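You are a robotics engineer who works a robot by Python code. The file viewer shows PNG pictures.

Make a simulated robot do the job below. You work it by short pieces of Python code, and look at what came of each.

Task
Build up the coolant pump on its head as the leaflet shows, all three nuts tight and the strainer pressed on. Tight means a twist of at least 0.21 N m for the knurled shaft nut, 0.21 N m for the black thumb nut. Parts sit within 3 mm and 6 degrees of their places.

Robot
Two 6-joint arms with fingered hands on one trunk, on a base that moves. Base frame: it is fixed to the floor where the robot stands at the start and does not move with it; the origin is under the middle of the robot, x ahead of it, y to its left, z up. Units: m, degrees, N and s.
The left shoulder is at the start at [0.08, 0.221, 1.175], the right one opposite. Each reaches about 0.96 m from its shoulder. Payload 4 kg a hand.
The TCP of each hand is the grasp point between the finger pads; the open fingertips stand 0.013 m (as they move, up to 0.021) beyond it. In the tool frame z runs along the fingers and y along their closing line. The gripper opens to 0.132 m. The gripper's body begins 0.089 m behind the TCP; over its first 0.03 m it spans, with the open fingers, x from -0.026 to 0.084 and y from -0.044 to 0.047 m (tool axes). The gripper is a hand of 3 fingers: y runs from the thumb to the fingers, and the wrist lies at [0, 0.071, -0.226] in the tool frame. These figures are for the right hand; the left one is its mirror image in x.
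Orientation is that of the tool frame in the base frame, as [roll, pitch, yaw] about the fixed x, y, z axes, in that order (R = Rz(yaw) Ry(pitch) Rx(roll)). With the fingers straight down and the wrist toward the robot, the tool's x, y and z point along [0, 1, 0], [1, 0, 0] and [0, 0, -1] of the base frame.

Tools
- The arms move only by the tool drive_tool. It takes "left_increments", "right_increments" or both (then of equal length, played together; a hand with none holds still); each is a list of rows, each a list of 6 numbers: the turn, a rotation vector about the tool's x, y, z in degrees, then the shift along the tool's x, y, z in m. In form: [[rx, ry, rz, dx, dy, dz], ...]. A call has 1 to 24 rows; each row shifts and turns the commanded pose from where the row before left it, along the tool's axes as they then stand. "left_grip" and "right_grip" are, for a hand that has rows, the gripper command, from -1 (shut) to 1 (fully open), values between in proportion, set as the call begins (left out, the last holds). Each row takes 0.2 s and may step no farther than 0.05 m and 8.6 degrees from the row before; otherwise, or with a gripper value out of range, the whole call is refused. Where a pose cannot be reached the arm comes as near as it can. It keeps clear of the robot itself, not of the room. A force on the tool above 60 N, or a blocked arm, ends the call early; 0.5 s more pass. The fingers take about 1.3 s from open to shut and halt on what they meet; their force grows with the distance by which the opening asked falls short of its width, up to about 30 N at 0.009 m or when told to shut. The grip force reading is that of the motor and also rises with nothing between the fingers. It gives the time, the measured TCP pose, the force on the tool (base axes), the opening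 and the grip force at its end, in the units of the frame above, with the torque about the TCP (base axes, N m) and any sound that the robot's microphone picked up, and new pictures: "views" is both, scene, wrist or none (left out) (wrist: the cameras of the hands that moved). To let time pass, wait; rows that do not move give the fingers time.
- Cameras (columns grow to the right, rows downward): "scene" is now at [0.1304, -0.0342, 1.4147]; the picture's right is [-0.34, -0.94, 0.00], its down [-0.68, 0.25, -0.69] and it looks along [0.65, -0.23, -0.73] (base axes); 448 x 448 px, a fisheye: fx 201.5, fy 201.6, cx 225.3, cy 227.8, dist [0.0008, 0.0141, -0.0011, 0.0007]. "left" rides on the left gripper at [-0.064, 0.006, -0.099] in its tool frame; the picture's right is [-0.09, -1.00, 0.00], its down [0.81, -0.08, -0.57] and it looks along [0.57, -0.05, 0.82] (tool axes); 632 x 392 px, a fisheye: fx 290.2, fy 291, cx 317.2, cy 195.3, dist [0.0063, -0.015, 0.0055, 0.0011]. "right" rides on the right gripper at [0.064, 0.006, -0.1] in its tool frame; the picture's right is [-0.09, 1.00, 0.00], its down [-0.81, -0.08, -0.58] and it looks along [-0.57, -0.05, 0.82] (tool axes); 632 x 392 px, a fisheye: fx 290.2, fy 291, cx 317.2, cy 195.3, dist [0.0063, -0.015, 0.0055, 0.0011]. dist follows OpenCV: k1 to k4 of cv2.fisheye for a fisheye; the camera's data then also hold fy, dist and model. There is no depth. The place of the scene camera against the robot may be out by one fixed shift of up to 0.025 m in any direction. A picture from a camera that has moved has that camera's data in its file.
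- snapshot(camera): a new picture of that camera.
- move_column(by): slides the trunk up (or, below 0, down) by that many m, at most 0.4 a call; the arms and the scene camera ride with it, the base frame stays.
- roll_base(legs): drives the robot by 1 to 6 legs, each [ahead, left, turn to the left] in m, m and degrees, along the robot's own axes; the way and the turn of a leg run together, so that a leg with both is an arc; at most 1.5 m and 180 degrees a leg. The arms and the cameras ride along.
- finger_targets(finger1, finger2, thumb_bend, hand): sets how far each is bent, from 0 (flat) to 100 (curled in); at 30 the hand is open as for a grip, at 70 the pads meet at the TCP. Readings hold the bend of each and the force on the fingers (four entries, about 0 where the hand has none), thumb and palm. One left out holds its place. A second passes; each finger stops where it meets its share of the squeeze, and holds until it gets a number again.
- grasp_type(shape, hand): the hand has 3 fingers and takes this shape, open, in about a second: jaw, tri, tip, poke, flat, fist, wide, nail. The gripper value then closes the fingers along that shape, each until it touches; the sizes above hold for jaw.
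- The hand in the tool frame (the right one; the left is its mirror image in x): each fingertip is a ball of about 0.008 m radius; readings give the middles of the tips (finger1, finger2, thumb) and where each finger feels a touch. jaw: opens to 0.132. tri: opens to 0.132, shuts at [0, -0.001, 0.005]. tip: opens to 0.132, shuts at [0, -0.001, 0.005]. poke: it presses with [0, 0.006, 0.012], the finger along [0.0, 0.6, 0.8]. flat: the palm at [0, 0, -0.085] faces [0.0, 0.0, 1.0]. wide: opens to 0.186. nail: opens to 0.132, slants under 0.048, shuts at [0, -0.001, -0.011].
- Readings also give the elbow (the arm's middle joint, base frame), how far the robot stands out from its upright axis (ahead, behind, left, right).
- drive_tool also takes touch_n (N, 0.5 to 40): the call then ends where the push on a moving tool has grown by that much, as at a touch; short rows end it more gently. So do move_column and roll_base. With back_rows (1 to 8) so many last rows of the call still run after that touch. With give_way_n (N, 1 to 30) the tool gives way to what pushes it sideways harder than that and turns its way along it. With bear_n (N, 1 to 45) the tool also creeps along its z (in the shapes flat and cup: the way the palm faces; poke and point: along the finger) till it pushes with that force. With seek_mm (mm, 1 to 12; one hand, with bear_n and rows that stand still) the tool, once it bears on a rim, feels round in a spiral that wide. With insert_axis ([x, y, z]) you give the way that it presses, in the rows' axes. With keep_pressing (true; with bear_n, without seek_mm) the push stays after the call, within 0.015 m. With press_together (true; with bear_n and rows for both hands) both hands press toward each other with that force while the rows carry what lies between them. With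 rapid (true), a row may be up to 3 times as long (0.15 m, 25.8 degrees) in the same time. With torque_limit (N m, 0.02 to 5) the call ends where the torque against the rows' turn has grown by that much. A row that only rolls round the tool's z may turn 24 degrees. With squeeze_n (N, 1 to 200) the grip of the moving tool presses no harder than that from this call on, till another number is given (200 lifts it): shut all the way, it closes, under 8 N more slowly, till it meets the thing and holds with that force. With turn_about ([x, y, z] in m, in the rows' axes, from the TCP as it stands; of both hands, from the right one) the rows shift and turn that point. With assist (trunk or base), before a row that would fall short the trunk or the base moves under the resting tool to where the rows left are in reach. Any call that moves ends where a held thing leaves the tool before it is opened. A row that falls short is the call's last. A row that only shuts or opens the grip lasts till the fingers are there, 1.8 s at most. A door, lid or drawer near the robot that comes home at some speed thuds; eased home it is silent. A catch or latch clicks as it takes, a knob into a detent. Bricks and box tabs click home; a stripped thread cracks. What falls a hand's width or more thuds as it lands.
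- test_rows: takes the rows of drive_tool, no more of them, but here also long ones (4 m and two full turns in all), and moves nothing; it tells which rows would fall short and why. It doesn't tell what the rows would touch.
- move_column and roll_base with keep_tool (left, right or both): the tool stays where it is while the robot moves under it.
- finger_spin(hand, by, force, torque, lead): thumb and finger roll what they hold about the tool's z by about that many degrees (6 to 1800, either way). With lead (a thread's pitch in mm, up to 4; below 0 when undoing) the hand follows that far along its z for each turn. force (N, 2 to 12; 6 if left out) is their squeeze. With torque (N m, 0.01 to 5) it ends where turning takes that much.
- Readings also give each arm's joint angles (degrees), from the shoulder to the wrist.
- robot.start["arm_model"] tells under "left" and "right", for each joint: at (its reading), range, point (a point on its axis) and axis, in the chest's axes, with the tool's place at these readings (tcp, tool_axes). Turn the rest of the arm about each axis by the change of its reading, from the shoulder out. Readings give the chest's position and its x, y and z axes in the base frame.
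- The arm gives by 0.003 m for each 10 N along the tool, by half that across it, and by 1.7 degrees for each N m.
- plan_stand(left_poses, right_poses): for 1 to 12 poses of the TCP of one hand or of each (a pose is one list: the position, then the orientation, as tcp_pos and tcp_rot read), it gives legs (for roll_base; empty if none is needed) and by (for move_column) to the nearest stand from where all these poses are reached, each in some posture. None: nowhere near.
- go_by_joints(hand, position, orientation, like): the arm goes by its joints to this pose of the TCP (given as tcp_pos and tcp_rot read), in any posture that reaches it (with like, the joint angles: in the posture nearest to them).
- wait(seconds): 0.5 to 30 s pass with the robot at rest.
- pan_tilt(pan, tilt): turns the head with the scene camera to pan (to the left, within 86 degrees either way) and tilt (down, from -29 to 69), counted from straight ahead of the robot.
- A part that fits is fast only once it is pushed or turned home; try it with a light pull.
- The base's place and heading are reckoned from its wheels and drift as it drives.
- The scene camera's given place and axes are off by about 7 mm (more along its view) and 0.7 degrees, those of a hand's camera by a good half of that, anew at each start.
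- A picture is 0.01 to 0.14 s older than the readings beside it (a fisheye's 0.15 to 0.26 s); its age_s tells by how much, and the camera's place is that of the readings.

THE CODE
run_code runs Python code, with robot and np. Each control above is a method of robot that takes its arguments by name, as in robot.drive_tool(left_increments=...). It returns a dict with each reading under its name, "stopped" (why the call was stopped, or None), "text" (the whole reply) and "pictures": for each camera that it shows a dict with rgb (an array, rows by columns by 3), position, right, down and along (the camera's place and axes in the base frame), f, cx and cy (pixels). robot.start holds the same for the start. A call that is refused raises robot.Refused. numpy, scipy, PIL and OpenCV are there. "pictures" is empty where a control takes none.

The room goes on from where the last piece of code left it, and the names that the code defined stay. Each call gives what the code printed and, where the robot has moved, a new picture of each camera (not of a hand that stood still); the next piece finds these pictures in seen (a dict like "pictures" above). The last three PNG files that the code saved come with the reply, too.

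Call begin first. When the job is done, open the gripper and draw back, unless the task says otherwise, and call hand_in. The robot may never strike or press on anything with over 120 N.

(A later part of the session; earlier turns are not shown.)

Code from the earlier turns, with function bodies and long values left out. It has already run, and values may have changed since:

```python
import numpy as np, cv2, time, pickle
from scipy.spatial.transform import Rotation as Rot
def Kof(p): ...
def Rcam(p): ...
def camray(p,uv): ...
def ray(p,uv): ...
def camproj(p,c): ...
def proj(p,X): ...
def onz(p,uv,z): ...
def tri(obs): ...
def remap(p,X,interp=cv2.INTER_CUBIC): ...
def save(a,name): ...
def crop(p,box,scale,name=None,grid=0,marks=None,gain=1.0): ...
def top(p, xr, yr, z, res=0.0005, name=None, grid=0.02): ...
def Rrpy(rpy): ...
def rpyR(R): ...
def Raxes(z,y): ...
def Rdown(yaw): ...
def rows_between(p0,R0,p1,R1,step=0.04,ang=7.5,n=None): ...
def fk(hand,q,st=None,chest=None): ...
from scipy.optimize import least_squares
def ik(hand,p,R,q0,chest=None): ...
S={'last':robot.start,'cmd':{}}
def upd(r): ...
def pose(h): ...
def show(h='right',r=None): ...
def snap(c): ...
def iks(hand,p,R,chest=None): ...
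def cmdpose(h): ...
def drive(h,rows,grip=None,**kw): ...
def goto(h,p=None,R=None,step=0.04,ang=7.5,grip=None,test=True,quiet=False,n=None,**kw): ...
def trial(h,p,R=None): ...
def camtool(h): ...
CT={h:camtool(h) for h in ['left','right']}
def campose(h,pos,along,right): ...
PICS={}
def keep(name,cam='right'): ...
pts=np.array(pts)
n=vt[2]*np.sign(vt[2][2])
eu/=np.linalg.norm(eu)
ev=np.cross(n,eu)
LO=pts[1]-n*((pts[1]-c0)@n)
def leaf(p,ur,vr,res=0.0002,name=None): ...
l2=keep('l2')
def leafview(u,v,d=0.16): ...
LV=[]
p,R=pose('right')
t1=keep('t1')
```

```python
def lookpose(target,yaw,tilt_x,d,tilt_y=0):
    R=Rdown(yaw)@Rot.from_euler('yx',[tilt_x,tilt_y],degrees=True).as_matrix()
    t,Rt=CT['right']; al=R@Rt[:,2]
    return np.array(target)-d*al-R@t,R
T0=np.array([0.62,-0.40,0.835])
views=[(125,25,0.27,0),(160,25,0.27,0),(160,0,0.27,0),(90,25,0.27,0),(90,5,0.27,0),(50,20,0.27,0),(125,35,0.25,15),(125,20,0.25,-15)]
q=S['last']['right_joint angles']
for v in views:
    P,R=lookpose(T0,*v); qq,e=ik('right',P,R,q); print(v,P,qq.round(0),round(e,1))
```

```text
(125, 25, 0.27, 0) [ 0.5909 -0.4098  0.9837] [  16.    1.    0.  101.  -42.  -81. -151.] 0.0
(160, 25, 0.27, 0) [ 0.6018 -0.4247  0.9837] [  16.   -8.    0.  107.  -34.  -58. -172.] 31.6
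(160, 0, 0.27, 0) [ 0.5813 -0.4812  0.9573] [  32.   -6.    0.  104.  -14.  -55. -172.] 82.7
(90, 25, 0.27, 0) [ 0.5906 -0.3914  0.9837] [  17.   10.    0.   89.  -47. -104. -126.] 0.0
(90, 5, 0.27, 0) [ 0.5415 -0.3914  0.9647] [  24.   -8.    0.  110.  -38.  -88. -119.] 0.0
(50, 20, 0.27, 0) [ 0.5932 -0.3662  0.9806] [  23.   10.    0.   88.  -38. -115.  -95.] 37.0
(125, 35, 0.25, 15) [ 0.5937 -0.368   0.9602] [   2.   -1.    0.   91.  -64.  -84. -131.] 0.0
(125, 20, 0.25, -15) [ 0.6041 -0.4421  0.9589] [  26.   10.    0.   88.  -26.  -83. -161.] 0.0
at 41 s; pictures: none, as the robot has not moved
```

```python
views=[(125,25,0.27,0),(145,30,0.27,0),(140,5,0.27,0),(90,5,0.27,0),(90,25,0.27,0),(65,15,0.27,0),(110,35,0.26,10),(120,20,0.26,-15)]
TV=[]
for v in views:
    P,R=lookpose(T0,*v); qq,e=ik('right',P,R,S['last']['right_joint angles'])
    if e>1: print('skip',v); continue
    r=goto('right',P,R,step=0.03,ang=6)
    if r['stopped']: break
    upd(robot.wait(seconds=0.5))
    p=keep('tv%d'%len(TV)); TV.append(p)
    Pm,Rm=pose('right'); print('   ',Rm.T@(p['position']-Pm),np.degrees(Rot.from_matrix((Rm.T@Rcam(p))@CT['right'][1].T).as_rotvec()))
def mosaic(ims,cols,name):
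    h=max(i.shape[0] for i in ims); w=max(i.shape[1] for i in ims); rows=(len(ims)+cols-1)//cols
    M=np.zeros((rows*h,cols*w,3),np.uint8)
    for k,i in enumerate(ims): M[k//cols*h:k//cols*h+i.shape[0],k%cols*w:k%cols*w+i.shape[1]]=i
    save(M,name)
mosaic([p['rgb'] for p in TV],2,'a.png')
top(TV[0],(0.45,0.85),(-0.6,-0.2),0.835,0.0004,'b.png',0.02)
```

```text
r t 42.5 pos [0.5889, -0.412, 0.9848] rot [179.7, -25.2, -144.8] F [0.0, 0.2, 0.3] T [0.01, 0.0, -0.02] w 0.186 gf 0.1 ff [0.1, 0.1, 0.0] q [16.9, 0.1, 0.0, 101.3, -41.4, -81.1, -151.8] stop None
    [ 0.0625  0.0072 -0.0976] [-0.0527 -0.0239  0.0153]
r t 44.2 pos [0.602, -0.4066, 0.9833] rot [179.8, -30.1, -125.0] F [-0.2, 0.0, -0.4] T [-0.02, -0.03, -0.02] w 0.186 gf 0.0 ff [0.0, 0.0, 0.0] q [13.8, -3.4, 0.0, 103.6, -39.0, -70.7, -166.1] stop None
    [ 0.063   0.0047 -0.1006] [-0.0234 -0.0723  0.0585]
skip (140, 5, 0.27, 0)
r t 47.2 pos [0.5413, -0.3932, 0.9666] rot [179.8, -4.7, -179.9] F [0.2, -0.4, 0.1] T [0.03, 0.02, 0.03] w 0.186 gf 0.1 ff [0.1, 0.1, 0.0] q [24.2, -8.1, 0.0, 110.2, -37.6, -87.9, -119.0] stop None
    [ 0.0625  0.0068 -0.099 ] [-0.0977 -0.173  -0.0634]
r t 49.1 pos [0.5918, -0.391, 0.9837] rot [-179.8, -25.1, 180.0] F [0.8, 0.6, 0.0] T [0.0, 0.01, 0.03] w 0.186 gf 0.1 ff [0.0, 0.1, 0.0] q [17.0, 9.8, 0.0, 89.7, -47.0, -103.6, -125.8] stop None
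    [ 0.0626  0.0066 -0.0988] [ 0.1038 -0.1265 -0.0912]
r t 51.2 pos [0.5739, -0.3684, 0.9749] rot [-179.8, -15.2, 155.0] F [-0.9, -0.2, 0.3] T [0.03, -0.01, -0.02] w 0.186 gf 0.0 ff [0.0, 0.0, 0.1] q [19.4, 5.9, 0.0, 95.4, -42.7, -113.9, -103.1] stop None
    [ 0.0649  0.0073 -0.0988] [-0.0819 -0.2104 -0.0367]
r t 53.9 pos [0.6053, -0.3688, 0.9747] rot [-168.0, -34.3, -166.7] F [-0.1, -0.7, -1.0] T [0.02, -0.04, 0.0] w 0.186 gf 0.1 ff [0.0, 0.0, 0.0] q [5.7, 8.0, 0.0, 84.6, -59.6, -95.8, -130.5] stop None
    [ 0.0633  0.0036 -0.0968] [-0.0994 -0.0033  0.0666]
r t 56.2 pos [0.5999, -0.4464, 0.9661] rot [164.0, -19.1, -144.7] F [0.4, 0.3, -0.4] T [0.03, -0.01, 0.0] w 0.186 gf 0.0 ff [0.0, 0.0, 0.0] q [27.7, 10.4, 0.0, 89.2, -27.1, -85.5, -158.0] stop None
    [ 0.0645  0.0051 -0.0989] [-0.0195  0.005   0.0488]
at 57 s; pictures: scene, right, a.png, b.png
```

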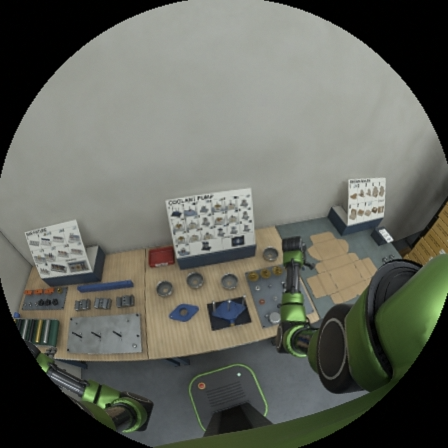

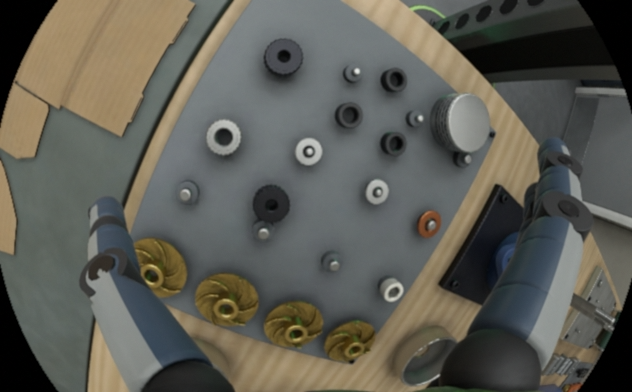

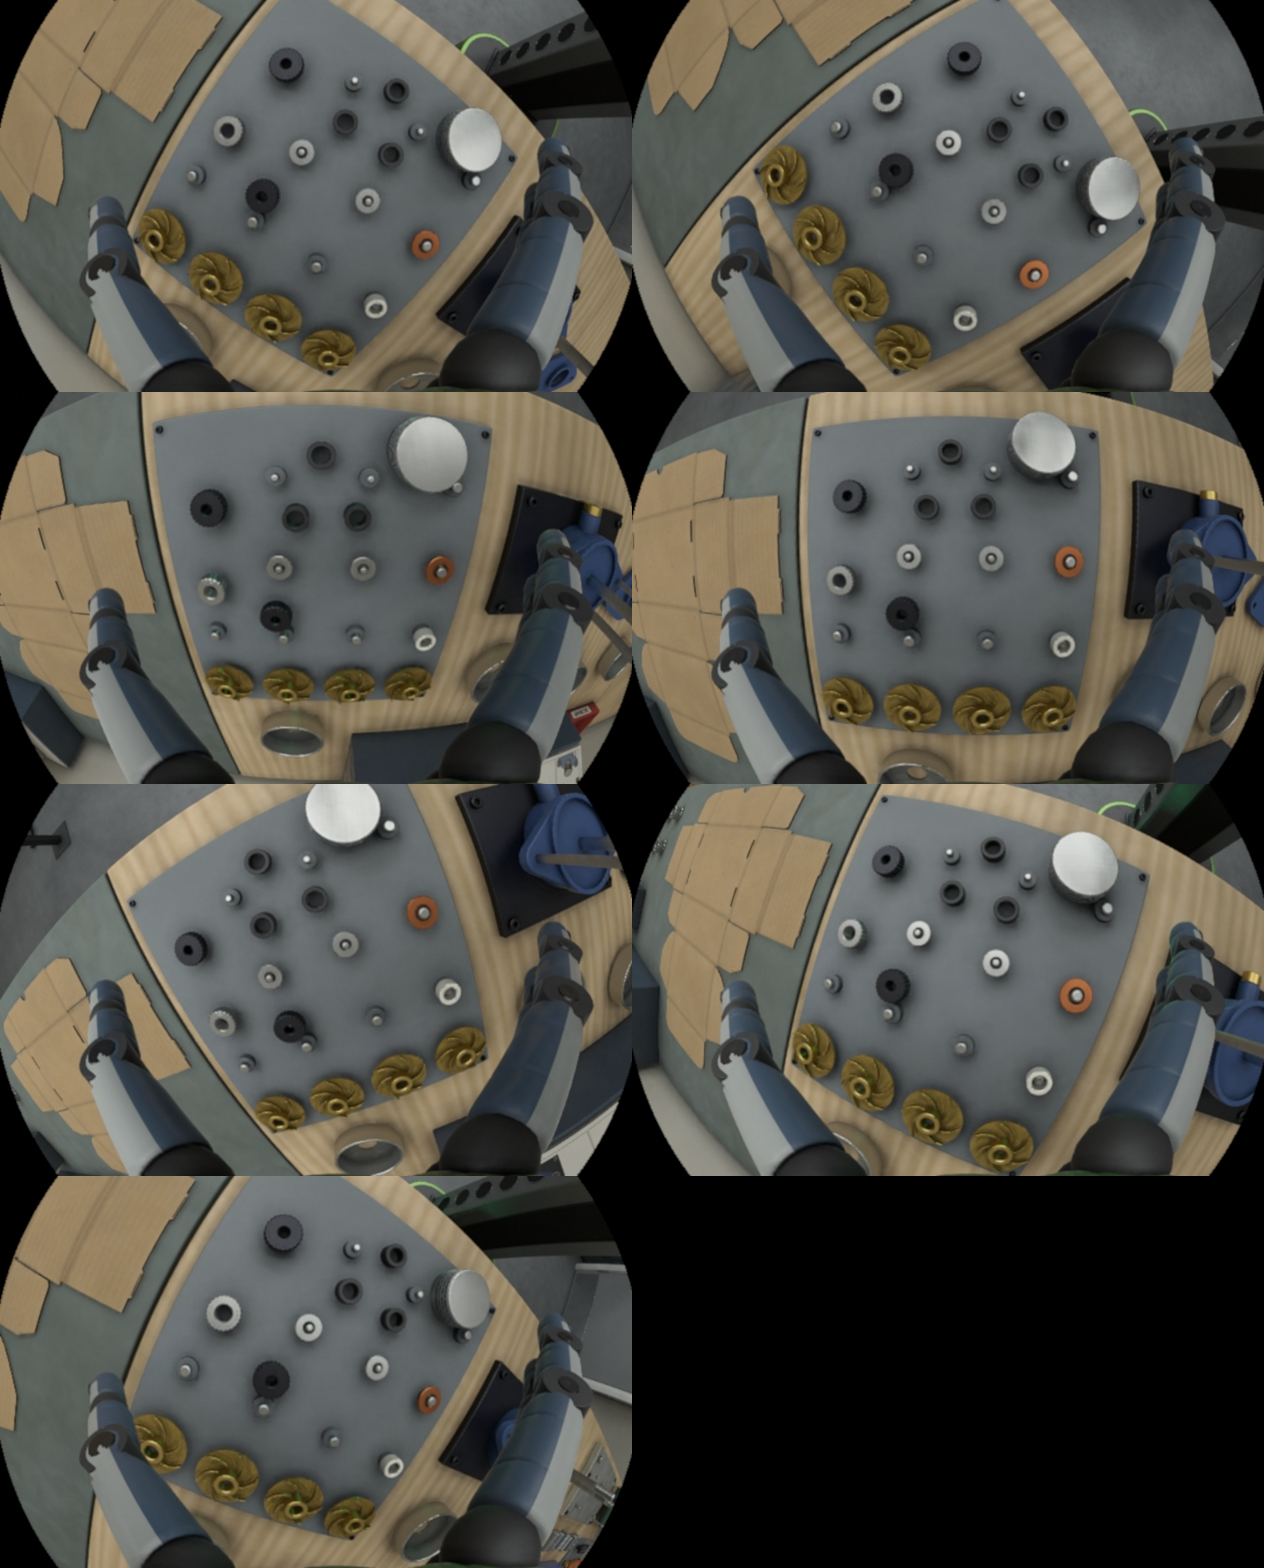

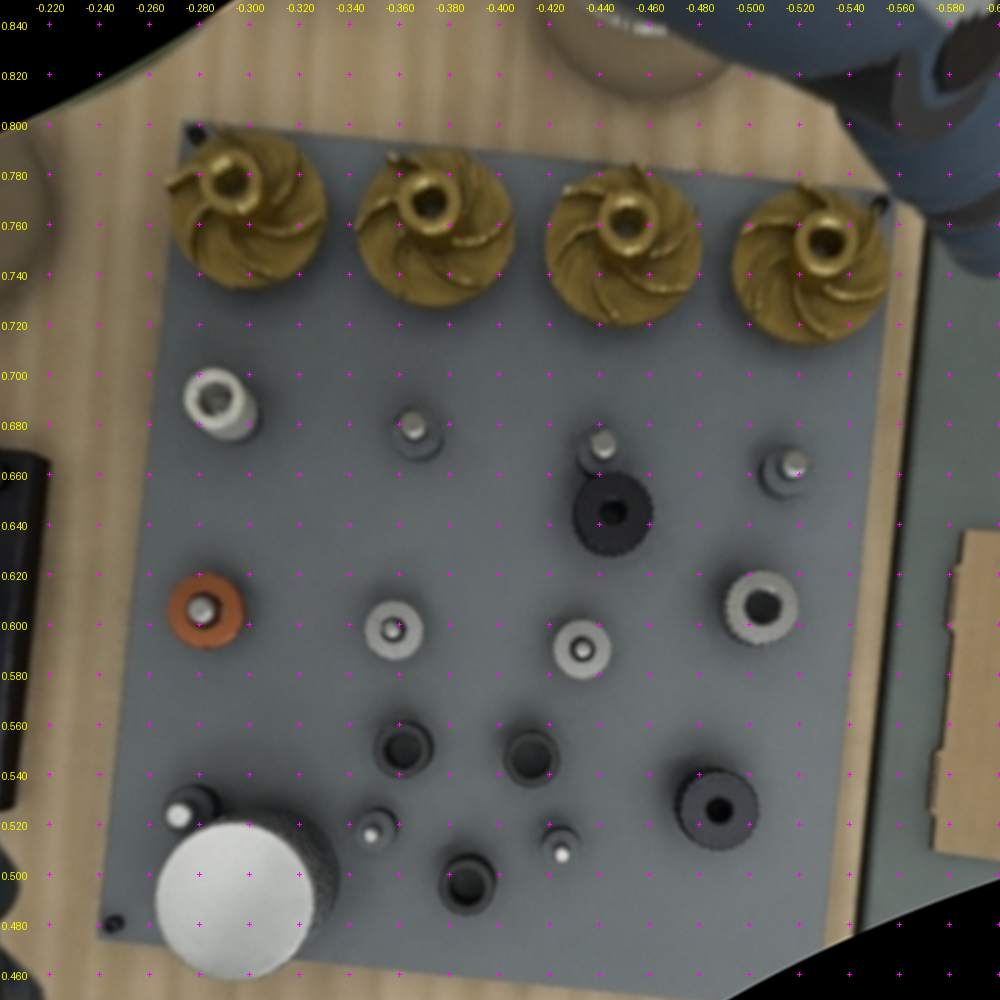

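```python
lib6 = r'''
from scipy import ndimage as ndi
def samp(p,X,ch=None):
    if '_f' not in p: p['_f']=np.stack([ndi.spline_filter(ndi.gaussian_filter(p['rgb'][...,i].astype(float),0.5),3) for i in range(3)],-1)
    uv=proj(p,X)
    f=lambda a: ndi.map_coordinates(a,[uv[...,1],uv[...,0]],order=3,prefilter=False,mode='nearest')
    if ch is None: return f(p['_f'].mean(-1))
    if isinstance(ch,str): return np.stack([f(p['_f'][...,i]) for i in range(3)],-1)
    return f(p['_f']@np.array(ch,float))
def ringsearch(p,c,r,sign,rng=0.005,ch=None,res=0.00025,arc=None):
    N=int((rng+r*1.2+0.002)/res); g=np.arange(-N,N+1)*res
    X=np.stack(list(np.meshgrid(c[0]+g,c[1]+g,indexing='ij'))+[np.full((2*N+1,2*N+1),c[2])],-1)
    I=samp(p,X,ch); gx,gy=np.gradient(I)
    M=int(rng/res); best=None; a=np.radians(np.arange(0,360,6)) if arc is None else np.radians(arc)
    for rr in r*np.array([0.94,1,1.06]):
        sc=np.zeros((2*M+1,2*M+1))
        for t in a:
            i=N+int(round(rr*np.cos(t)/res)); j=N+int(round(rr*np.sin(t)/res))
            v=gx[i-M:i+M+1,j-M:j+M+1]*np.cos(t)+gy[i-M:i+M+1,j-M:j+M+1]*np.sin(t)
            v=v*sign if sign else np.abs(v)
            sc+=np.sign(v)*np.sqrt(np.abs(v))
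        k=np.unravel_index(sc.argmax(),sc.shape)
        if best is None or sc[k]>best[0]: best=(sc[k],np.array([c[0]+(k[0]-M)*res,c[1]+(k[1]-M)*res,c[2]]),rr)
    return best[1],best[2],best[0]/len(a)
def ringfit(p,c,r,sign,dr=0.0012,ch=None,arc=None,fixr=False,it=3):
    c=np.array(c,float); a=np.radians(np.arange(0,360,5)) if arc is None else np.radians(arc)
    U=np.stack([np.cos(a),np.sin(a),0*a],1)
    for _ in range(it):
        ds=np.linspace(-dr,dr,25)
        I=samp(p,c+U[:,None,:]*(r+ds)[None,:,None],ch); G=np.gradient(I,axis=1); G=G*sign if sign else np.abs(G)
        k=G[:,1:-1].argmax(1)+1; ii=np.arange(len(a)); g0=G[ii,k]; gm=G[ii,k-1]; gp=G[ii,k+1]
        ok=(g0>=gm)&(g0>=gp)&(g0>0)
        d=ds[k]+np.clip(0.5*(gm-gp)/np.minimum(gm-2*g0+gp,-1e-9),-.5,.5)*(ds[1]-ds[0])
        w0=np.sqrt(np.clip(g0,0,np.percentile(g0,60)).clip(0))*ok; w=w0.copy()
        A=np.c_[U[:,:2],np.ones(len(a))] if not fixr else U[:,:2]
        for _ in range(6):
            x=np.linalg.lstsq(A*w[:,None],d*w,rcond=None)[0]; e=A@x-d; w=w0/np.sqrt(1+(e/0.0002)**2)
        c[:2]+=x[:2]
        if not fixr: r+=x[2]
    q=float(np.mean(ok&(np.abs(e)<0.0004)))
    return c,r,q
def ring(p,c,r,sign,rng=0.004,ch=None,arc=None,dr=0.0012,fixr=False):
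    c1,r1,sc=ringsearch(p,c,r,sign,rng,ch,arc=arc)
    return ringfit(p,c1,r if fixr else r1,sign,dr,ch,arc,fixr)
def circ(c,r,n=24):
    a=np.arange(n)*2*np.pi/n; return np.array(c)+r*np.stack([np.cos(a),np.sin(a),0*a],1)
'''
open('lib6.py','w').write(lib6); exec(lib6)
# name: (x,y on z=.835 in TV0, guess z, radius, sign, channel)
FE={'w1':(0.598,-0.358,0.845,0.011,-1,None),'w2':(0.590,-0.4332,0.845,0.011,-1,None),'cu':(0.606,-0.2825,0.845,0.014,-1,(1,0,-1)),
'nut':(0.607,-0.5055,0.855,0.0065,1,None),'bush':(0.690,-0.286,0.855,0.0058,1,None),'str':(0.490,-0.2945,0.87,0.027,-1,None),
'tn1':(0.5255,-0.488,0.85,0.0045,1,None),'tn2':(0.645,-0.4455,0.85,0.0045,1,None),
'p1':(0.524,-0.272,0.85,0.004,-1,None),'p2':(0.516,-0.3485,0.85,0.0027,-1,None),'p3':(0.508,-0.425,0.85,0.0027,-1,None),
'p4':(0.680,-0.3655,0.85,0.004,-1,None),'p5':(0.6725,-0.4415,0.85,0.004,-1,None),'p6':(0.6645,-0.518,0.85,0.004,-1,None),
's1':(0.550,-0.3615,0.845,0.007,1,None),'s2':(0.5465,-0.413,0.845,0.007,1,None),'s3':(0.495,-0.387,0.845,0.007,1,None),
'i1':(0.7775,-0.292,0.865,0.0058,1,None),'i2':(0.769,-0.3725,0.865,0.0058,1,None),'i3':(0.7615,-0.4515,0.865,0.0058,1,None),'i4':(0.753,-0.531,0.865,0.0058,1,None)}
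ALL=TV+[t1]
OBS={}
def inview(p,X,m=15):
    uv=proj(p,X); return m<uv[0]<632-m and m<uv[1]<392-m
for k,(x,y,z,r0,sg,ch) in FE.items():
    c=onz(TV[0],proj(TV[0],[x,y,0.835]),z); o=[]
    for i,p in enumerate(ALL):
        if not inview(p,c): continue
        cc,rr,q=ring(p,c,r0,sg,0.006,ch)
        if q>0.6: o.append((i,proj(p,cc),rr,q))
    if len(o)>=3:
        X,e=tri([(ALL[i],uv) for i,uv,_,_ in o]); OBS[k]=(X,o)
        print(k,X,len(o),'r %.4f'%np.median([a[2] for a in o]),np.abs(e).max(1))
```

```text
w1 [ 0.5968 -0.3615  0.8552] 8 r 0.0111 [0.9 2.1 2.4 1.2 4.1 1.9 1.3 2.7]
w2 [ 0.5897 -0.4311  0.8557] 8 r 0.0111 [0.8 2.2 2.4 1.2 3.9 2.  1.4 2.4]
cu [ 0.604  -0.2917  0.8544] 8 r 0.0145 [0.8 1.6 1.9 1.2 3.9 1.6 1.2 3. ]
nut [ 0.6045 -0.4959  0.861 ] 8 r 0.0068 [0.8 2.4 2.2 1.1 3.3 2.  1.3 2.2]
bush [ 0.6784 -0.2995  0.8637] 8 r 0.0064 [0.8 2.1 1.8 1.3 3.5 1.7 0.9 2.9]
str [ 0.503  -0.3117  0.8753] 7 r 0.0273 [1.1 1.2 2.4 1.  4.6 1.7 2.9]
tn1 [ 0.5315 -0.48    0.8614] 7 r 0.0049 [1.1 2.  2.6 0.8 3.1 1.9 1.7]
tn2 [ 0.6386 -0.4421  0.8607] 8 r 0.0048 [0.7 2.5 2.5 1.  2.8 1.7 1.5 2.8]
p1 [ 0.5291 -0.2844  0.8595] 8 r 0.0041 [0.8 1.1 2.5 1.1 4.3 1.8 1.3 2.6]
p2 [ 0.5218 -0.354   0.8592] 8 r 0.0023 [0.9 1.4 2.7 1.1 4.3 1.7 1.5 2.3]
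p3 [ 0.5151 -0.4234  0.8599] 7 r 0.0023 [1.1 2.  2.7 0.8 3.7 1.9 1.8]
p4 [ 0.6718 -0.3693  0.8565] 7 r 0.0046 [0.4 2.1 1.5 3.9 2.  0.7 2.5]
p5 [ 0.6641 -0.4389  0.8579] 8 r 0.0045 [0.6 2.3 2.3 1.4 3.7 2.3 1.2 2.7]
p6 [ 0.656  -0.5089  0.8592] 6 r 0.0045 [0.5 2.5 1.6 1.4 0.3 1.5]
s1 [ 0.5524 -0.3647  0.8558] 8 r 0.0073 [0.9 1.7 2.6 1.2 4.3 1.7 1.7 2.3]
s2 [ 0.5494 -0.4123  0.8564] 7 r 0.0073 [1.1 1.7 2.3 0.9 3.8 2.1 1.8]
s3 [ 0.5026 -0.3884  0.8572] 7 r 0.0073 [1.2 1.8 2.6 1.  3.9 1.9 2.1]
i1 [ 0.7499 -0.3086  0.8694] 3 r 0.0059 [1.8 0.7 1.8]
i2 [ 0.7474 -0.3771  0.8651] 6 r 0.0061 [0.6 1.9 1.1 3.4 1.9 2.5]
i3 [ 0.7376 -0.4469  0.8684] 7 r 0.0061 [0.3 2.8 2.3 1.3 1.2 0.5 2.3]
i4 [ 0.7311 -0.5159  0.8677] 8 r 0.0060 [0.6 2.4 2.  0.7 2.9 1.9 0.9 2.4]
at 57 s; pictures: none, as the robot has not moved
```

```python
def corr(p,x,d=None):
    Rc=Rcam(p); q=dict(p)
    R=Rc@Rot.from_rotvec(x[3:6]).as_matrix(); t=p['position']+Rc@x[:3]
    if d is not None:
        R=Rot.from_rotvec(d[3:6]).as_matrix()@R; t=t+d[:3]
    q['position']=t; q['right'],q['down'],q['along']=R.T
    if len(x)>6: q['f']=p['f']*(1+x[6]); q['fy']=p['fy']*(1+x[6])
    return q
names=list(OBS); nv=len(ALL)
def BA(sp,sr,sf=1e-6):
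    def f(v):
        x=v[:7]; D=v[7:7+6*nv].reshape(nv,6); X=v[7+6*nv:].reshape(-1,3)
        cams=[corr(p,x,D[i]) for i,p in enumerate(ALL)]; res=[]
        for i in range(nv):
            js=[(j,o[1]) for j,k in enumerate(names) for o in OBS[k][1] if o[0]==i]
            res.append(((proj(cams[i],X[[j for j,_ in js]])-np.array([u for _,u in js]))/0.25).ravel())
        f.res=np.concatenate(res)*0.25
        return np.r_[np.concatenate(res),(D[:,:3]/sp).ravel(),(D[:,3:]/np.radians(sr)).ravel(),x[:3]/0.004,x[3:6]/np.radians(0.5),x[6]/sf]
    v0=np.r_[np.zeros(7+6*nv),np.concatenate([OBS[k][0] for k in names])]
    r=least_squares(f,v0,loss='soft_l1',x_scale=0.001,max_nfev=30); f(r.x)
    print('rms',np.sqrt(np.mean(f.res**2)),'med',np.median(np.abs(f.res)),'x',r.x[:3]*1000,np.degrees(r.x[3:6]),r.x[6])
    D=r.x[7:7+6*nv].reshape(nv,6); print(np.c_[D[:,:3]*1000,np.degrees(D[:,3:])].round(2))
    return r.x
v=BA(1e-5,1e-3)
v=BA(1e-3,0.15,0.005)
for k,X in zip(names,v[7+6*nv:].reshape(-1,3)): print(k,X)
```

```text
rms 0.8025877762777178 med 0.5889532687784964 x [-1.6077  4.1294  5.7787] [ 0.0788 -0.092  -0.3189] -3.001922991910336e-10
[[ 0.01 -0.01  0.   -0.   -0.   -0.  ]
 [-0.   -0.01 -0.   -0.    0.    0.  ]
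 [-0.01 -0.01 -0.   -0.    0.   -0.  ]
 [-0.01  0.02 -0.    0.    0.    0.  ]
 [ 0.   -0.   -0.   -0.   -0.   -0.  ]
 [ 0.01  0.03 -0.    0.   -0.    0.  ]
 [ 0.01  0.01  0.    0.   -0.   -0.  ]
 [ 0.   -0.01 -0.   -0.   -0.   -0.  ]]
rms 0.12986539906680225 med 0.05532181283179227 x [-1.017   2.4062  3.3513] [-0.2449 -0.157   0.0785] 0.0017907965644169068
[[ 0.09 -0.36  0.2  -0.01 -0.03 -0.07]
 [-0.94 -0.14 -0.86 -0.01 -0.    0.01]
 [-0.07 -0.24 -0.88 -0.12  0.02  0.01]
 [-0.69  0.74  0.08  0.03  0.06 -0.01]
 [-0.18 -0.65 -0.6  -0.01  0.01  0.01]
 [ 0.55  0.68  0.55  0.05 -0.04  0.04]
 [ 0.33  0.77  0.49  0.08 -0.   -0.02]
 [ 0.78 -0.61  0.84  0.    0.02 -0.01]]
w1 [ 0.6004 -0.3629  0.8575]
w2 [ 0.5933 -0.431   0.8581]
cu [ 0.6076 -0.2946  0.8566]
nut [ 0.6077 -0.4945  0.8631]
bush [ 0.6803 -0.3025  0.8662]
str [ 0.5084 -0.3138  0.8761]
tn1 [ 0.536  -0.4787  0.8632]
tn2 [ 0.6412 -0.4418  0.8629]
p1 [ 0.5343 -0.2874  0.8615]
p2 [ 0.5271 -0.3554  0.8612]
p3 [ 0.5201 -0.4233  0.8617]
p4 [ 0.6734 -0.3706  0.8606]
p5 [ 0.666  -0.4388  0.8606]
p6 [ 0.6586 -0.5066  0.8613]
s1 [ 0.557  -0.366   0.8579]
s2 [ 0.5536 -0.4126  0.8583]
s3 [ 0.508  -0.3891  0.8589]
i1 [ 0.755  -0.3098  0.868 ]
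i2 [ 0.7463 -0.3783  0.8697]
i3 [ 0.7391 -0.4466  0.8699]
i4 [ 0.7316 -0.5143  0.8702]
at 57 s; pictures: none, as the robot has not moved
```

```python
D=v[7:7+6*nv].reshape(nv,6)
tn=np.array([0.064,0.006,-0.0995])
for i,p in enumerate(ALL):
    Pm,Rm=p['tcp']; Rt=Rcam(p)@CT['right'][1].T
    print((D[i,:3]*1000).round(2),((Pm+Rt@tn-p['position'])*1000).round(2))
for i in range(4):
    r=upd(robot.wait(seconds=0.5)); pp=snap('right'); print(r['right_tcp_pos'],r['right_joint angles'],pp['position'],pp['along'],fk('right',r['right_joint angles'])[0],r['chest position'])
for i in range(4):
    r=drive('right',[[0]*6],views='wrist'); pp=r['pictures']['right']; print(r['right_tcp_pos'],r['right_joint angles'],pp['position'],pp['along'],fk('right',r['right_joint angles'])[0],r['chest position'])
```

```text
[ 0.09 -0.36  0.2 ] [ 0.29 -1.38  2.38]
[-0.94 -0.14 -0.86] [-1.96 -0.53 -0.41]
[-0.07 -0.24 -0.88] [-1.76 -1.08  0.47]
[-0.69  0.74  0.08] [-1.22 -0.52  1.17]
[-0.18 -0.65 -0.6 ] [-0.09 -1.59  0.32]
[0.55 0.68 0.55] [-0.03  2.85  2.16]
[0.33 0.77 0.49] [0.16 1.04 0.63]
[ 0.78 -0.61  0.84] [0.66 0.61 1.9 ]
[0.5993, -0.4457, 0.9675] [27.6, 10.3, 0.0, 89.3, -27.1, -85.5, -158.0] [ 0.5887 -0.4807  1.0783] [ 0.1257  0.2999 -0.9456] [ 0.598  -0.4464  0.9673] [0.1803, 0.0293, 1.5329]
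[0.5993, -0.4457, 0.9675] [27.6, 10.3, 0.0, 89.3, -27.1, -85.5, -158.0] [ 0.5887 -0.4807  1.0783] [ 0.1257  0.2999 -0.9456] [ 0.598  -0.4464  0.9673] [0.1803, 0.0293, 1.5329]
[0.5994, -0.4458, 0.9675] [27.6, 10.3, 0.0, 89.3, -27.1, -85.5, -158.0] [ 0.5887 -0.4807  1.0783] [ 0.1258  0.2999 -0.9456] [ 0.5981 -0.4464  0.9673] [0.1804, 0.0293, 1.5329]
[0.5993, -0.4457, 0.9675] [27.6, 10.3, 0.0, 89.3, -27.1, -85.5, -158.0] [ 0.5887 -0.4807  1.0783] [ 0.1258  0.2999 -0.9456] [ 0.5981 -0.4464  0.9673] [0.1804, 0.0293, 1.5329]
[0.5993, -0.4457, 0.9675] [27.6, 10.3, 0.0, 89.3, -27.1, -85.5, -158.0] [ 0.5887 -0.4807  1.0783] [ 0.1258  0.2999 -0.9456] [ 0.5981 -0.4464  0.9673] [0.1804, 0.0293, 1.5329]
[0.5993, -0.4457, 0.9675] [27.6, 10.3, 0.0, 89.3, -27.1, -85.5, -158.0] [ 0.5887 -0.4807  1.0783] [ 0.1257  0.2999 -0.9456] [ 0.5981 -0.4464  0.9673] [0.1804, 0.0293, 1.5329]
[0.5993, -0.4457, 0.9675] [27.6, 10.3, 0.0, 89.3, -27.1, -85.5, -158.0] [ 0.5887 -0.4807  1.0783] [ 0.1258  0.2999 -0.9456] [ 0.5981 -0.4464  0.9673] [0.1804, 0.0293, 1.5329]
[0.5993, -0.4457, 0.9675] [27.6, 10.3, 0.0, 89.3, -27.1, -85.5, -158.0] [ 0.5887 -0.4807  1.0783] [ 0.1258  0.2999 -0.9456] [ 0.5981 -0.4464  0.9673] [0.1804, 0.0293, 1.5329]
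at 60 s; pictures: scene
```

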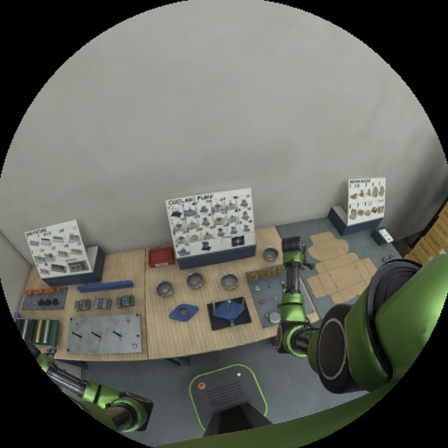

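```python
# nominal mount: mean over all views
Rs=[p['tcp'][1].T@Rcam(p) for p in PICS.values()]; Rn=Rot.from_matrix(np.array(Rs)).mean().as_matrix()
ts=np.array([(Rcam(p)@Rn.T).T@(p['position']-p['tcp'][0]) for p in PICS.values()]); print(ts.mean(0),ts.std(0),Rn)
tn=np.array([0.064,0.006,-0.0995]); CT['right']=(tn,Rn)
def fuse(p,h='right'):
    q=dict(p); t,R=CT[h]; Pm,Rm=p['tcp']
    Rc=Rot.from_matrix(np.array([Rcam(p),Rm@R])).mean().as_matrix()
    q['position']=0.5*(p['position']+Pm+Rc@R.T@t); q['right'],q['down'],q['along']=Rc.T
    return q
RAW=ALL; ALL=[fuse(p) for p in RAW]
v=BA(0.0006,0.07)
XC={'right':v[:6].copy(),'left':np.zeros(6)}
LM={}
cams=[corr(p,v[:6],v[7+6*i:13+6*i]) for i,p in enumerate(ALL)]
for k,X in zip(names,v[7+6*nv:].reshape(-1,3)):
    rr=np.median([ringfit(cams[o[0]],X,FE[k][3],FE[k][4],0.0012,FE[k][5])[1] for o in OBS[k][1]])
    LM[k]=(X,rr,FE[k][4],FE[k][5]); print(k,X,round(rr,5))
def shot(h='right',name=None):
    r=upd(robot.snapshot(camera=h)); p=r['pictures'][h]; p['tcp']=pose(h); p['q']=S['last'][h+'_joint angles']
    q=corr(fuse(p,h),XC[h]); q['raw']=dict(p); q['hand']=h
    if name: PICS[name]=q
    return q
def mount(h):
    t,R=CT[h]; x=XC[h]; return t+R@x[:3], R@Rot.from_rotvec(x[3:6]).as_matrix()
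def toolof(p):
    t,R=mount(p['hand']); Rt=Rcam(p)@R.T; return p['position']-Rt@t,Rt
def localize(p,keys=None,verbose=False,rng=0.003,sr=0.07,sp=0.0008):
    obs=[]
    for k in (keys or LM):
        X,r0,sg,ch=LM[k][:4]
        if not inview(p,X): continue
        c,rr,q=ring(p,X,r0,sg,rng,ch)
        if q>0.7 and abs(rr-r0)<0.0006: obs.append((k,X,proj(p,c)))
    if not obs: return p
    X=np.array([o[1] for o in obs]); U=np.array([o[2] for o in obs])
    def f(d): return np.r_[((proj(corr(p,np.zeros(6),d),X)-U)/0.2).ravel(),d[:3]/sp,d[3:]/np.radians(sr)]
    r=least_squares(f,np.zeros(6),loss='soft_l1',x_scale=0.001)
    if verbose: print('loc',len(obs),'shift',(r.x[:3]*1000).round(2),np.degrees(r.x[3:]).round(2),'med',np.median(np.abs(r.fun[:-6]))*0.2)
    return corr(p,np.zeros(6),r.x)
goto('right',[0.56,-0.42,0.96],Rdown(125))
def test(rows):
    if rows: drive('right',rows)
    p=localize(shot(),verbose=True); P,R=toolof(p); return P,R
P0,R0=test(None); print(P0,rpyR(R0))
for d in [[0.01,0,0],[0,0.01,0],[0,0,0.01],[0.001,0,0],[0.001,0,0],[0,-0.001,0],[-0.012,-0.009,-0.01]]:
    P,R=test([[0,0,0]+d]); print(d,(R0.T@(P-P0)*1000).round(2),rpyR(R))
```

```text
[ 0.0636  0.0061 -0.0986] [0.0009 0.0012 0.001 ] [[-0.0923 -0.8147 -0.5725]
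 [ 0.9957 -0.0754 -0.0532]
 [ 0.0002 -0.5749  0.8182]]
rms 0.13275131871909235 med 0.05697570168429422 x [-1.4165  1.9098  3.2103] [-0.2196 -0.0873 -0.0048] 1.7600890265383834e-10
[[-0.2   0.17 -0.39  0.    0.   -0.08]
 [-0.17  0.15 -0.12  0.   -0.02 -0.01]
 [ 0.22 -0.03 -0.44 -0.03  0.    0.02]
 [-0.31  0.8   0.07  0.01  0.03  0.05]
 [-0.32 -0.02 -0.07  0.01  0.01  0.01]
 [ 0.5  -0.32 -0.11  0.   -0.02  0.01]
 [ 0.08 -0.01  0.66  0.02  0.01 -0.03]
 [ 0.24 -0.67  0.71  0.   -0.01  0.02]]
w1 [ 0.5999 -0.3628  0.857 ] 0.01044
w2 [ 0.5928 -0.4314  0.8574] 0.0104
cu [ 0.607  -0.294   0.8561] 0.01375
nut [ 0.6074 -0.4953  0.8624] 0.00651
bush [ 0.6803 -0.3018  0.8657] 0.00604
str [ 0.5071 -0.3135  0.8758] 0.02623
tn1 [ 0.5351 -0.4795  0.8626] 0.00463
tn2 [ 0.6411 -0.4422  0.8622] 0.00458
p1 [ 0.5332 -0.2868  0.861 ] 0.0039
p2 [ 0.526  -0.3553  0.8607] 0.00217
p3 [ 0.5191 -0.4238  0.8611] 0.0022
p4 [ 0.6734 -0.3705  0.86  ] 0.00437
p5 [ 0.6661 -0.4391  0.86  ] 0.00426
p6 [ 0.6587 -0.5075  0.8606] 0.00425
s1 [ 0.5561 -0.3659  0.8573] 0.00689
s2 [ 0.5528 -0.4129  0.8577] 0.00687
s3 [ 0.5068 -0.3894  0.8583] 0.00683
i1 [ 0.7554 -0.3091  0.8677] 0.00582
i2 [ 0.7469 -0.3781  0.8691] 0.00595
i3 [ 0.7397 -0.4469  0.8693] 0.00593
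i4 [ 0.7322 -0.5151  0.8696] 0.00584
r t 61.3 pos [0.56, -0.4198, 0.9597] rot [-180.0, -0.3, -144.7] F [0.1, 0.7, 0.7] T [0.0, -0.03, 0.01] w 0.186 gf 0.0 ff [0.0, 0.1, 0.1] q [33.7, -10.8, 0.0, 111.8, -15.3, -64.0, -156.5] stop None
loc 12 shift [ 1.42 -0.08  0.39] [ 0.03  0.44 -0.19] med 0.2162325649075143
[ 0.5606 -0.4197  0.9597] [ 179.7093   -0.5663 -144.937 ]
loc 10 shift [ 2.79  0.79 -0.36] [ 0.01 -0.01 -0.08] med 0.09147005398250485
[0.01, 0, 0] [ 8.22  0.53 -0.27] [ 179.9488   -0.2504 -144.791 ]
loc 10 shift [ 1.3  -2.1   0.83] [-0.01 -0.02 -0.05] med 0.14704558784612232
[0, 0.01, 0] [10.85  7.37 -0.41] [ 179.9748   -0.2573 -144.7743]
loc 9 shift [-0.11 -0.66  1.8 ] [-0.03  0.02 -0.01] med 0.10346094921459326
[0, 0, 0.01] [11.43  9.68  8.32] [ 179.916    -0.2635 -144.7521]
loc 8 shift [-0.08 -0.85  1.01] [-0.06  0.    0.06] med 0.16790787821426534
[0.001, 0, 0] [11.14  9.95 10.01] [ 179.9104   -0.2537 -144.7152]
loc 7 shift [ 1.41 -0.31 -0.26] [-0.01 -0.02  0.02] med 0.09100651127373283
[0.001, 0, 0] [12.02  9.45  9.89] [ 179.9452   -0.2315 -144.7305]
loc 9 shift [0.1  0.31 0.4 ] [-0.01  0.02  0.  ] med 0.1054732697897407
[0, -0.001, 0] [12.76 10.1   9.58] [ 179.9156   -0.2723 -144.7452]
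loc 10 shift [-0.28 -0.16  0.35] [-0.01  0.01 -0.02] med 0.12118332400055465
[-0.012, -0.009, -0.01] [ 1.8   0.61 -0.11] [ 179.9175   -0.2861 -144.7959]
at 66 s; pictures: scene, right
```

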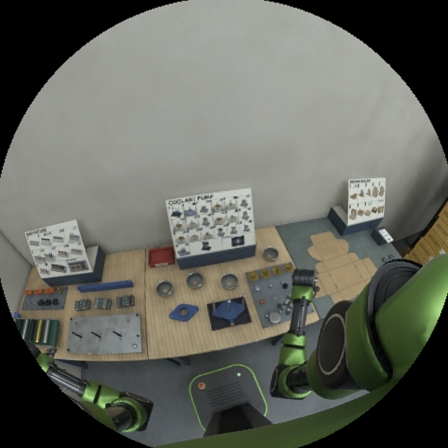

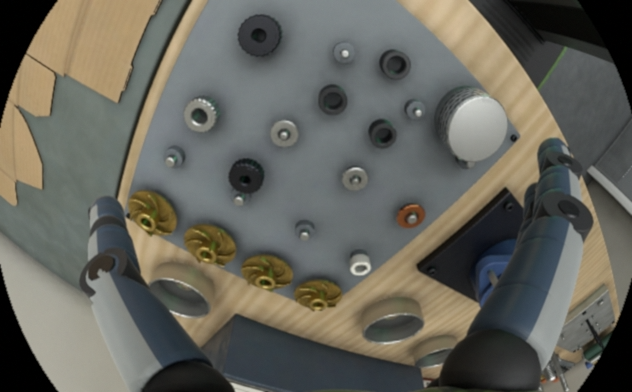

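```python
def shot(h='right',name=None,w=0.5):
    if w: upd(robot.wait(seconds=w))
    r=upd(robot.snapshot(camera=h)); p=r['pictures'][h]; p['tcp']=pose(h); p['q']=S['last'][h+'_joint angles']
    q=corr(fuse(p,h),XC[h]); q['raw']=dict(p); q['hand']=h
    if name: PICS[name]=q
    return q
P0,R0=test(None); print(P0,rpyR(R0)); acc=np.zeros(3)
for d in [[0.01,0,0],[0,0.01,0],[0,0,0.01],[0.001,0,0],[0.001,0,0],[0,-0.001,0],[0,-0.001,0],[-0.012,-0.008,-0.01]]:
    P,R=test([[0,0,0]+d]); acc+=d; print('   ',acc*1000,(R0.T@(P-P0)*1000).round(2),'read',(R0.T@(pose('right')[0]-P0)*1000).round(2))
```

```text
loc 10 shift [0.33 0.02 0.75] [-0.02  0.01 -0.04] med 0.08804956212823356
[ 0.5597 -0.4197  0.9605] [ 179.9247   -0.2891 -144.8154]
loc 11 shift [ 0.5  -0.12 -0.24] [-0.03  0.01 -0.01] med 0.10597584769735136
    [10.  0.  0.] [ 9.78 -0.35  0.58] read [9.95 0.07 0.73]
loc 10 shift [ 0.72 -1.57  0.36] [-0.03 -0.01  0.01] med 0.09425742505320045
    [10. 10.  0.] [10.2   9.44  0.38] read [ 9.69 11.39 -0.66]
loc 9 shift [ 0.29 -1.24  0.29] [-0.03  0.01  0.  ] med 0.13617468050205161
    [10. 10. 10.] [10.15  9.78 11.06] read [10.08 11.08 11.35]
loc 9 shift [-0.   -0.44  0.64] [-0.03  0.02  0.03] med 0.13555133899811267
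    [11. 10. 10.] [11.3   8.92 10.43] read [11.63  9.23 11.15]
loc 11 shift [ 0.06 -0.5   0.6 ] [-0.01  0.01  0.03] med 0.14273983630249631
    [12. 10. 10.] [11.26  8.92 10.49] read [11.57  9.31 11.25]
loc 10 shift [ 0.13 -0.31  0.72] [-0.08  0.01  0.08] med 0.12216191930394871
    [12.  9. 10.] [11.56  8.93 10.86] read [11.99  9.24 11.65]
loc 9 shift [ 0.15 -0.19  0.49] [ 0.01 -0.01  0.02] med 0.11375992389413625
    [12.  8. 10.] [11.64  7.94 10.25] read [11.58  8.09 11.25]
loc 13 shift [-0.54  0.41  0.45] [ 0.03  0.04 -0.01] med 0.10616422807387238
    [0. 0. 0.] [-0.01 -0.86  0.45] read [-0.3  -1.53  0.48]
at 75 s; pictures: scene
```

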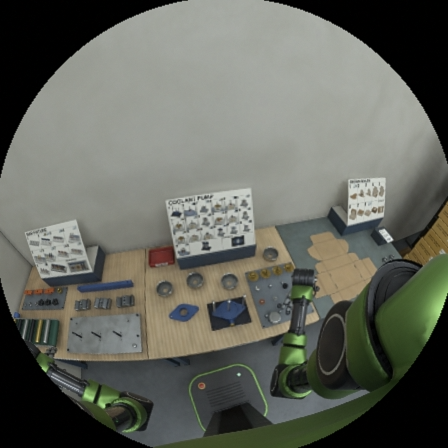

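```python
ims=[]; FT=[]
for sh in ['jaw','tri','tip','nail']:
    upd(robot.grasp_type(shape=sh,hand='right'))
    for g in [0.3,-0.3,-0.7]:
        r=drive('right',[[0]*6],g); p=shot(); r=S['last']
        print(sh,g,r['right_gripper_width'],r['right_bend'],r['right_fingertips'])
        FT.append((sh,g,p,np.array(r['right_fingertips'])))
    t,Rm=mount('right')
    uv=camproj(p,(np.array(r['right_fingertips'])-t)@Rm)
    ims.append(crop(p,(200,110,440,390),2.5,marks=uv))
mosaic(ims,2,'a.png')
```

```text
jaw 0.3 0.0854 [44.0, 44.0, 44.0] [[0.0115, 0.051, 0.0046], [-0.012, 0.0513, 0.0048], [-0.0003, -0.0506, 0.0059]]
jaw -0.3 0.0459 [56.0, 56.0, 56.0] [[0.0119, 0.0305, 0.0051], [-0.0117, 0.0309, 0.0055], [-0.0001, -0.0327, 0.0035]]
jaw -0.7 0.0196 [64.0, 64.0, 64.0] [[0.0121, 0.0172, 0.0054], [-0.0122, 0.0176, 0.0048], [0.0001, -0.0185, 0.0042]]
tri 0.3 0.0836 [44.0, 44.0, 45.0] [[0.0114, 0.0493, 0.0053], [-0.0112, 0.0501, 0.0051], [0.0, -0.0523, 0.0041]]
tri -0.3 0.0462 [56.0, 56.0, 56.0] [[0.0115, 0.0305, 0.0052], [-0.0124, 0.0317, 0.0049], [0.0003, -0.0318, 0.0033]]
tri -0.7 0.0194 [64.0, 64.0, 64.0] [[0.0121, 0.0169, 0.0043], [-0.0125, 0.0184, 0.0048], [-0.0005, -0.0191, 0.0045]]
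tip 0.3 0.0868 [44.0, 44.0, 43.0] [[0.0119, 0.0502, 0.005], [-0.0114, 0.0512, 0.0061], [0.0002, -0.051, 0.0058]]
tip -0.3 0.046 [56.0, 56.0, 56.0] [[0.0125, 0.0309, 0.0042], [-0.0116, 0.0316, 0.0052], [-0.0004, -0.0319, 0.004]]
tip -0.7 0.0193 [64.0, 64.0, 64.0] [[0.0125, 0.0179, 0.0047], [-0.0124, 0.0185, 0.0053], [-0.0002, -0.0181, 0.0051]]
nail 0.3 0.0871 [44.0, 44.0, 43.0] [[0.0118, 0.0498, 0.0059], [-0.0115, 0.0507, 0.0046], [0.0002, -0.0528, 0.0054]]
nail -0.3 0.0454 [60.0, 60.0, 48.0] [[0.0118, 0.031, -0.0108], [-0.0123, 0.0311, -0.0118], [0.0006, -0.0322, -0.0122]]
nail -0.7 0.0205 [70.0, 70.0, 48.0] [[0.0119, 0.0167, -0.0107], [-0.0125, 0.0187, -0.0111], [0.0008, -0.0193, -0.0123]]
at 102 s; pictures: scene, right, a.png
```

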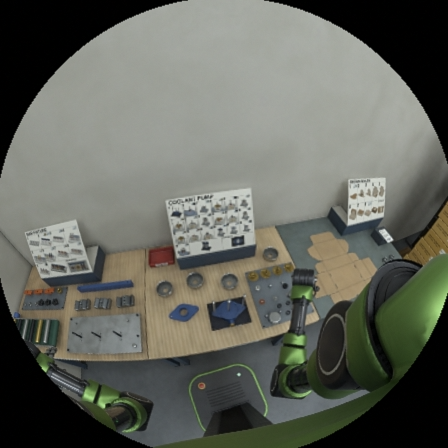

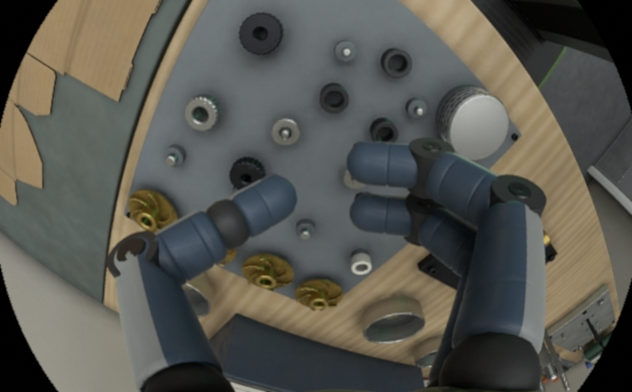

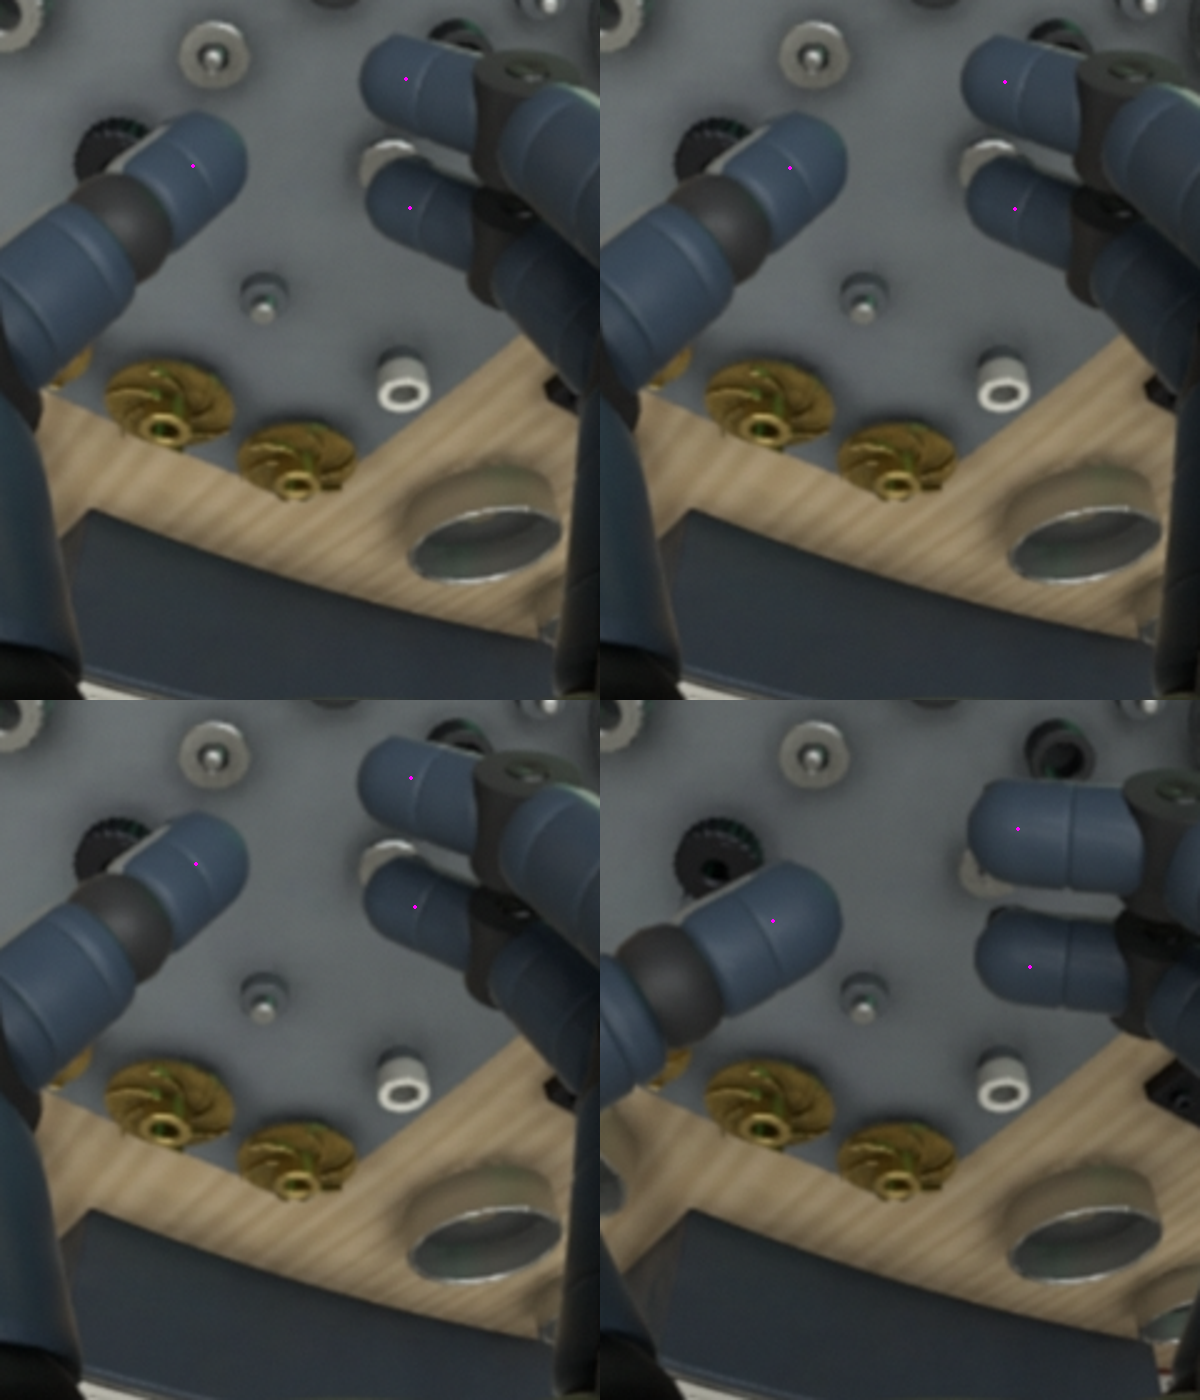

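```python
upd(robot.grasp_type(shape='wide',hand='right'))
goto('right',[0.60,-0.38,1.08],Rdown(130))
PV=[]
for P,yaw,tl in [([0.58,-0.24,1.08],140,0),([0.56,-0.16,1.10],115,-10),([0.62,-0.12,1.11],140,10),([0.53,-0.10,1.10],90,-20)]:
    R=Rdown(yaw)@Rot.from_euler('y',tl,degrees=True).as_matrix()
    qq,e=ik('right',np.array(P),R,S['last']['right_joint angles'])
    if e>1: print('skip',P,qq); continue
    r=goto('right',P,R,step=0.03,ang=6)
    PV.append(shot(name='pv%d'%len(PV)))
mosaic([crop(p,(100,0,550,392),1.6,grid=50) for p in PV],2,'a.png')
```

```text
r t 104.7 pos [0.5969, -0.3789, 1.0797] rot [-179.7, 0.0, -140.3] F [0.3, 0.0, 0.1] T [0.01, 0.01, 0.0] w 0.1848 gf 0.1 ff [0.1, 0.1, 0.0] q [25.0, -4.5, 0.0, 126.5, -16.3, -84.7, -158.3] stop None
r t 106.2 pos [0.5811, -0.2399, 1.0821] rot [-179.8, 0.1, -130.1] F [0.0, 0.8, 0.2] T [0.0, -0.01, 0.05] w 0.1848 gf 0.2 ff [0.1, 0.0, 0.0] q [1.3, -12.6, 0.0, 134.5, -23.9, -88.7, -147.5] stop None
r t 108.3 pos [0.5609, -0.1596, 1.0992] rot [179.9, 10.1, -155.1] F [0.5, 0.8, -0.2] T [0.0, -0.01, 0.0] w 0.1848 gf 0.0 ff [0.1, 0.0, 0.0] q [-17.9, -14.4, 0.0, 138.6, -40.0, -104.6, -110.4] stop None
r t 111.1 pos [0.6198, -0.1199, 1.111] rot [179.9, -10.1, -129.9] F [0.1, -0.1, 0.4] T [0.0, -0.04, 0.02] w 0.1848 gf 0.2 ff [0.0, 0.0, 0.1] q [-23.4, 3.8, 0.0, 122.5, -42.0, -108.3, -140.1] stop None
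skip [0.53, -0.1, 1.1] [ -36.474   -19.4214    0.      138.655   -48.5543 -115.      -71.4241]
at 112 s; pictures: scene, right, a.png
```

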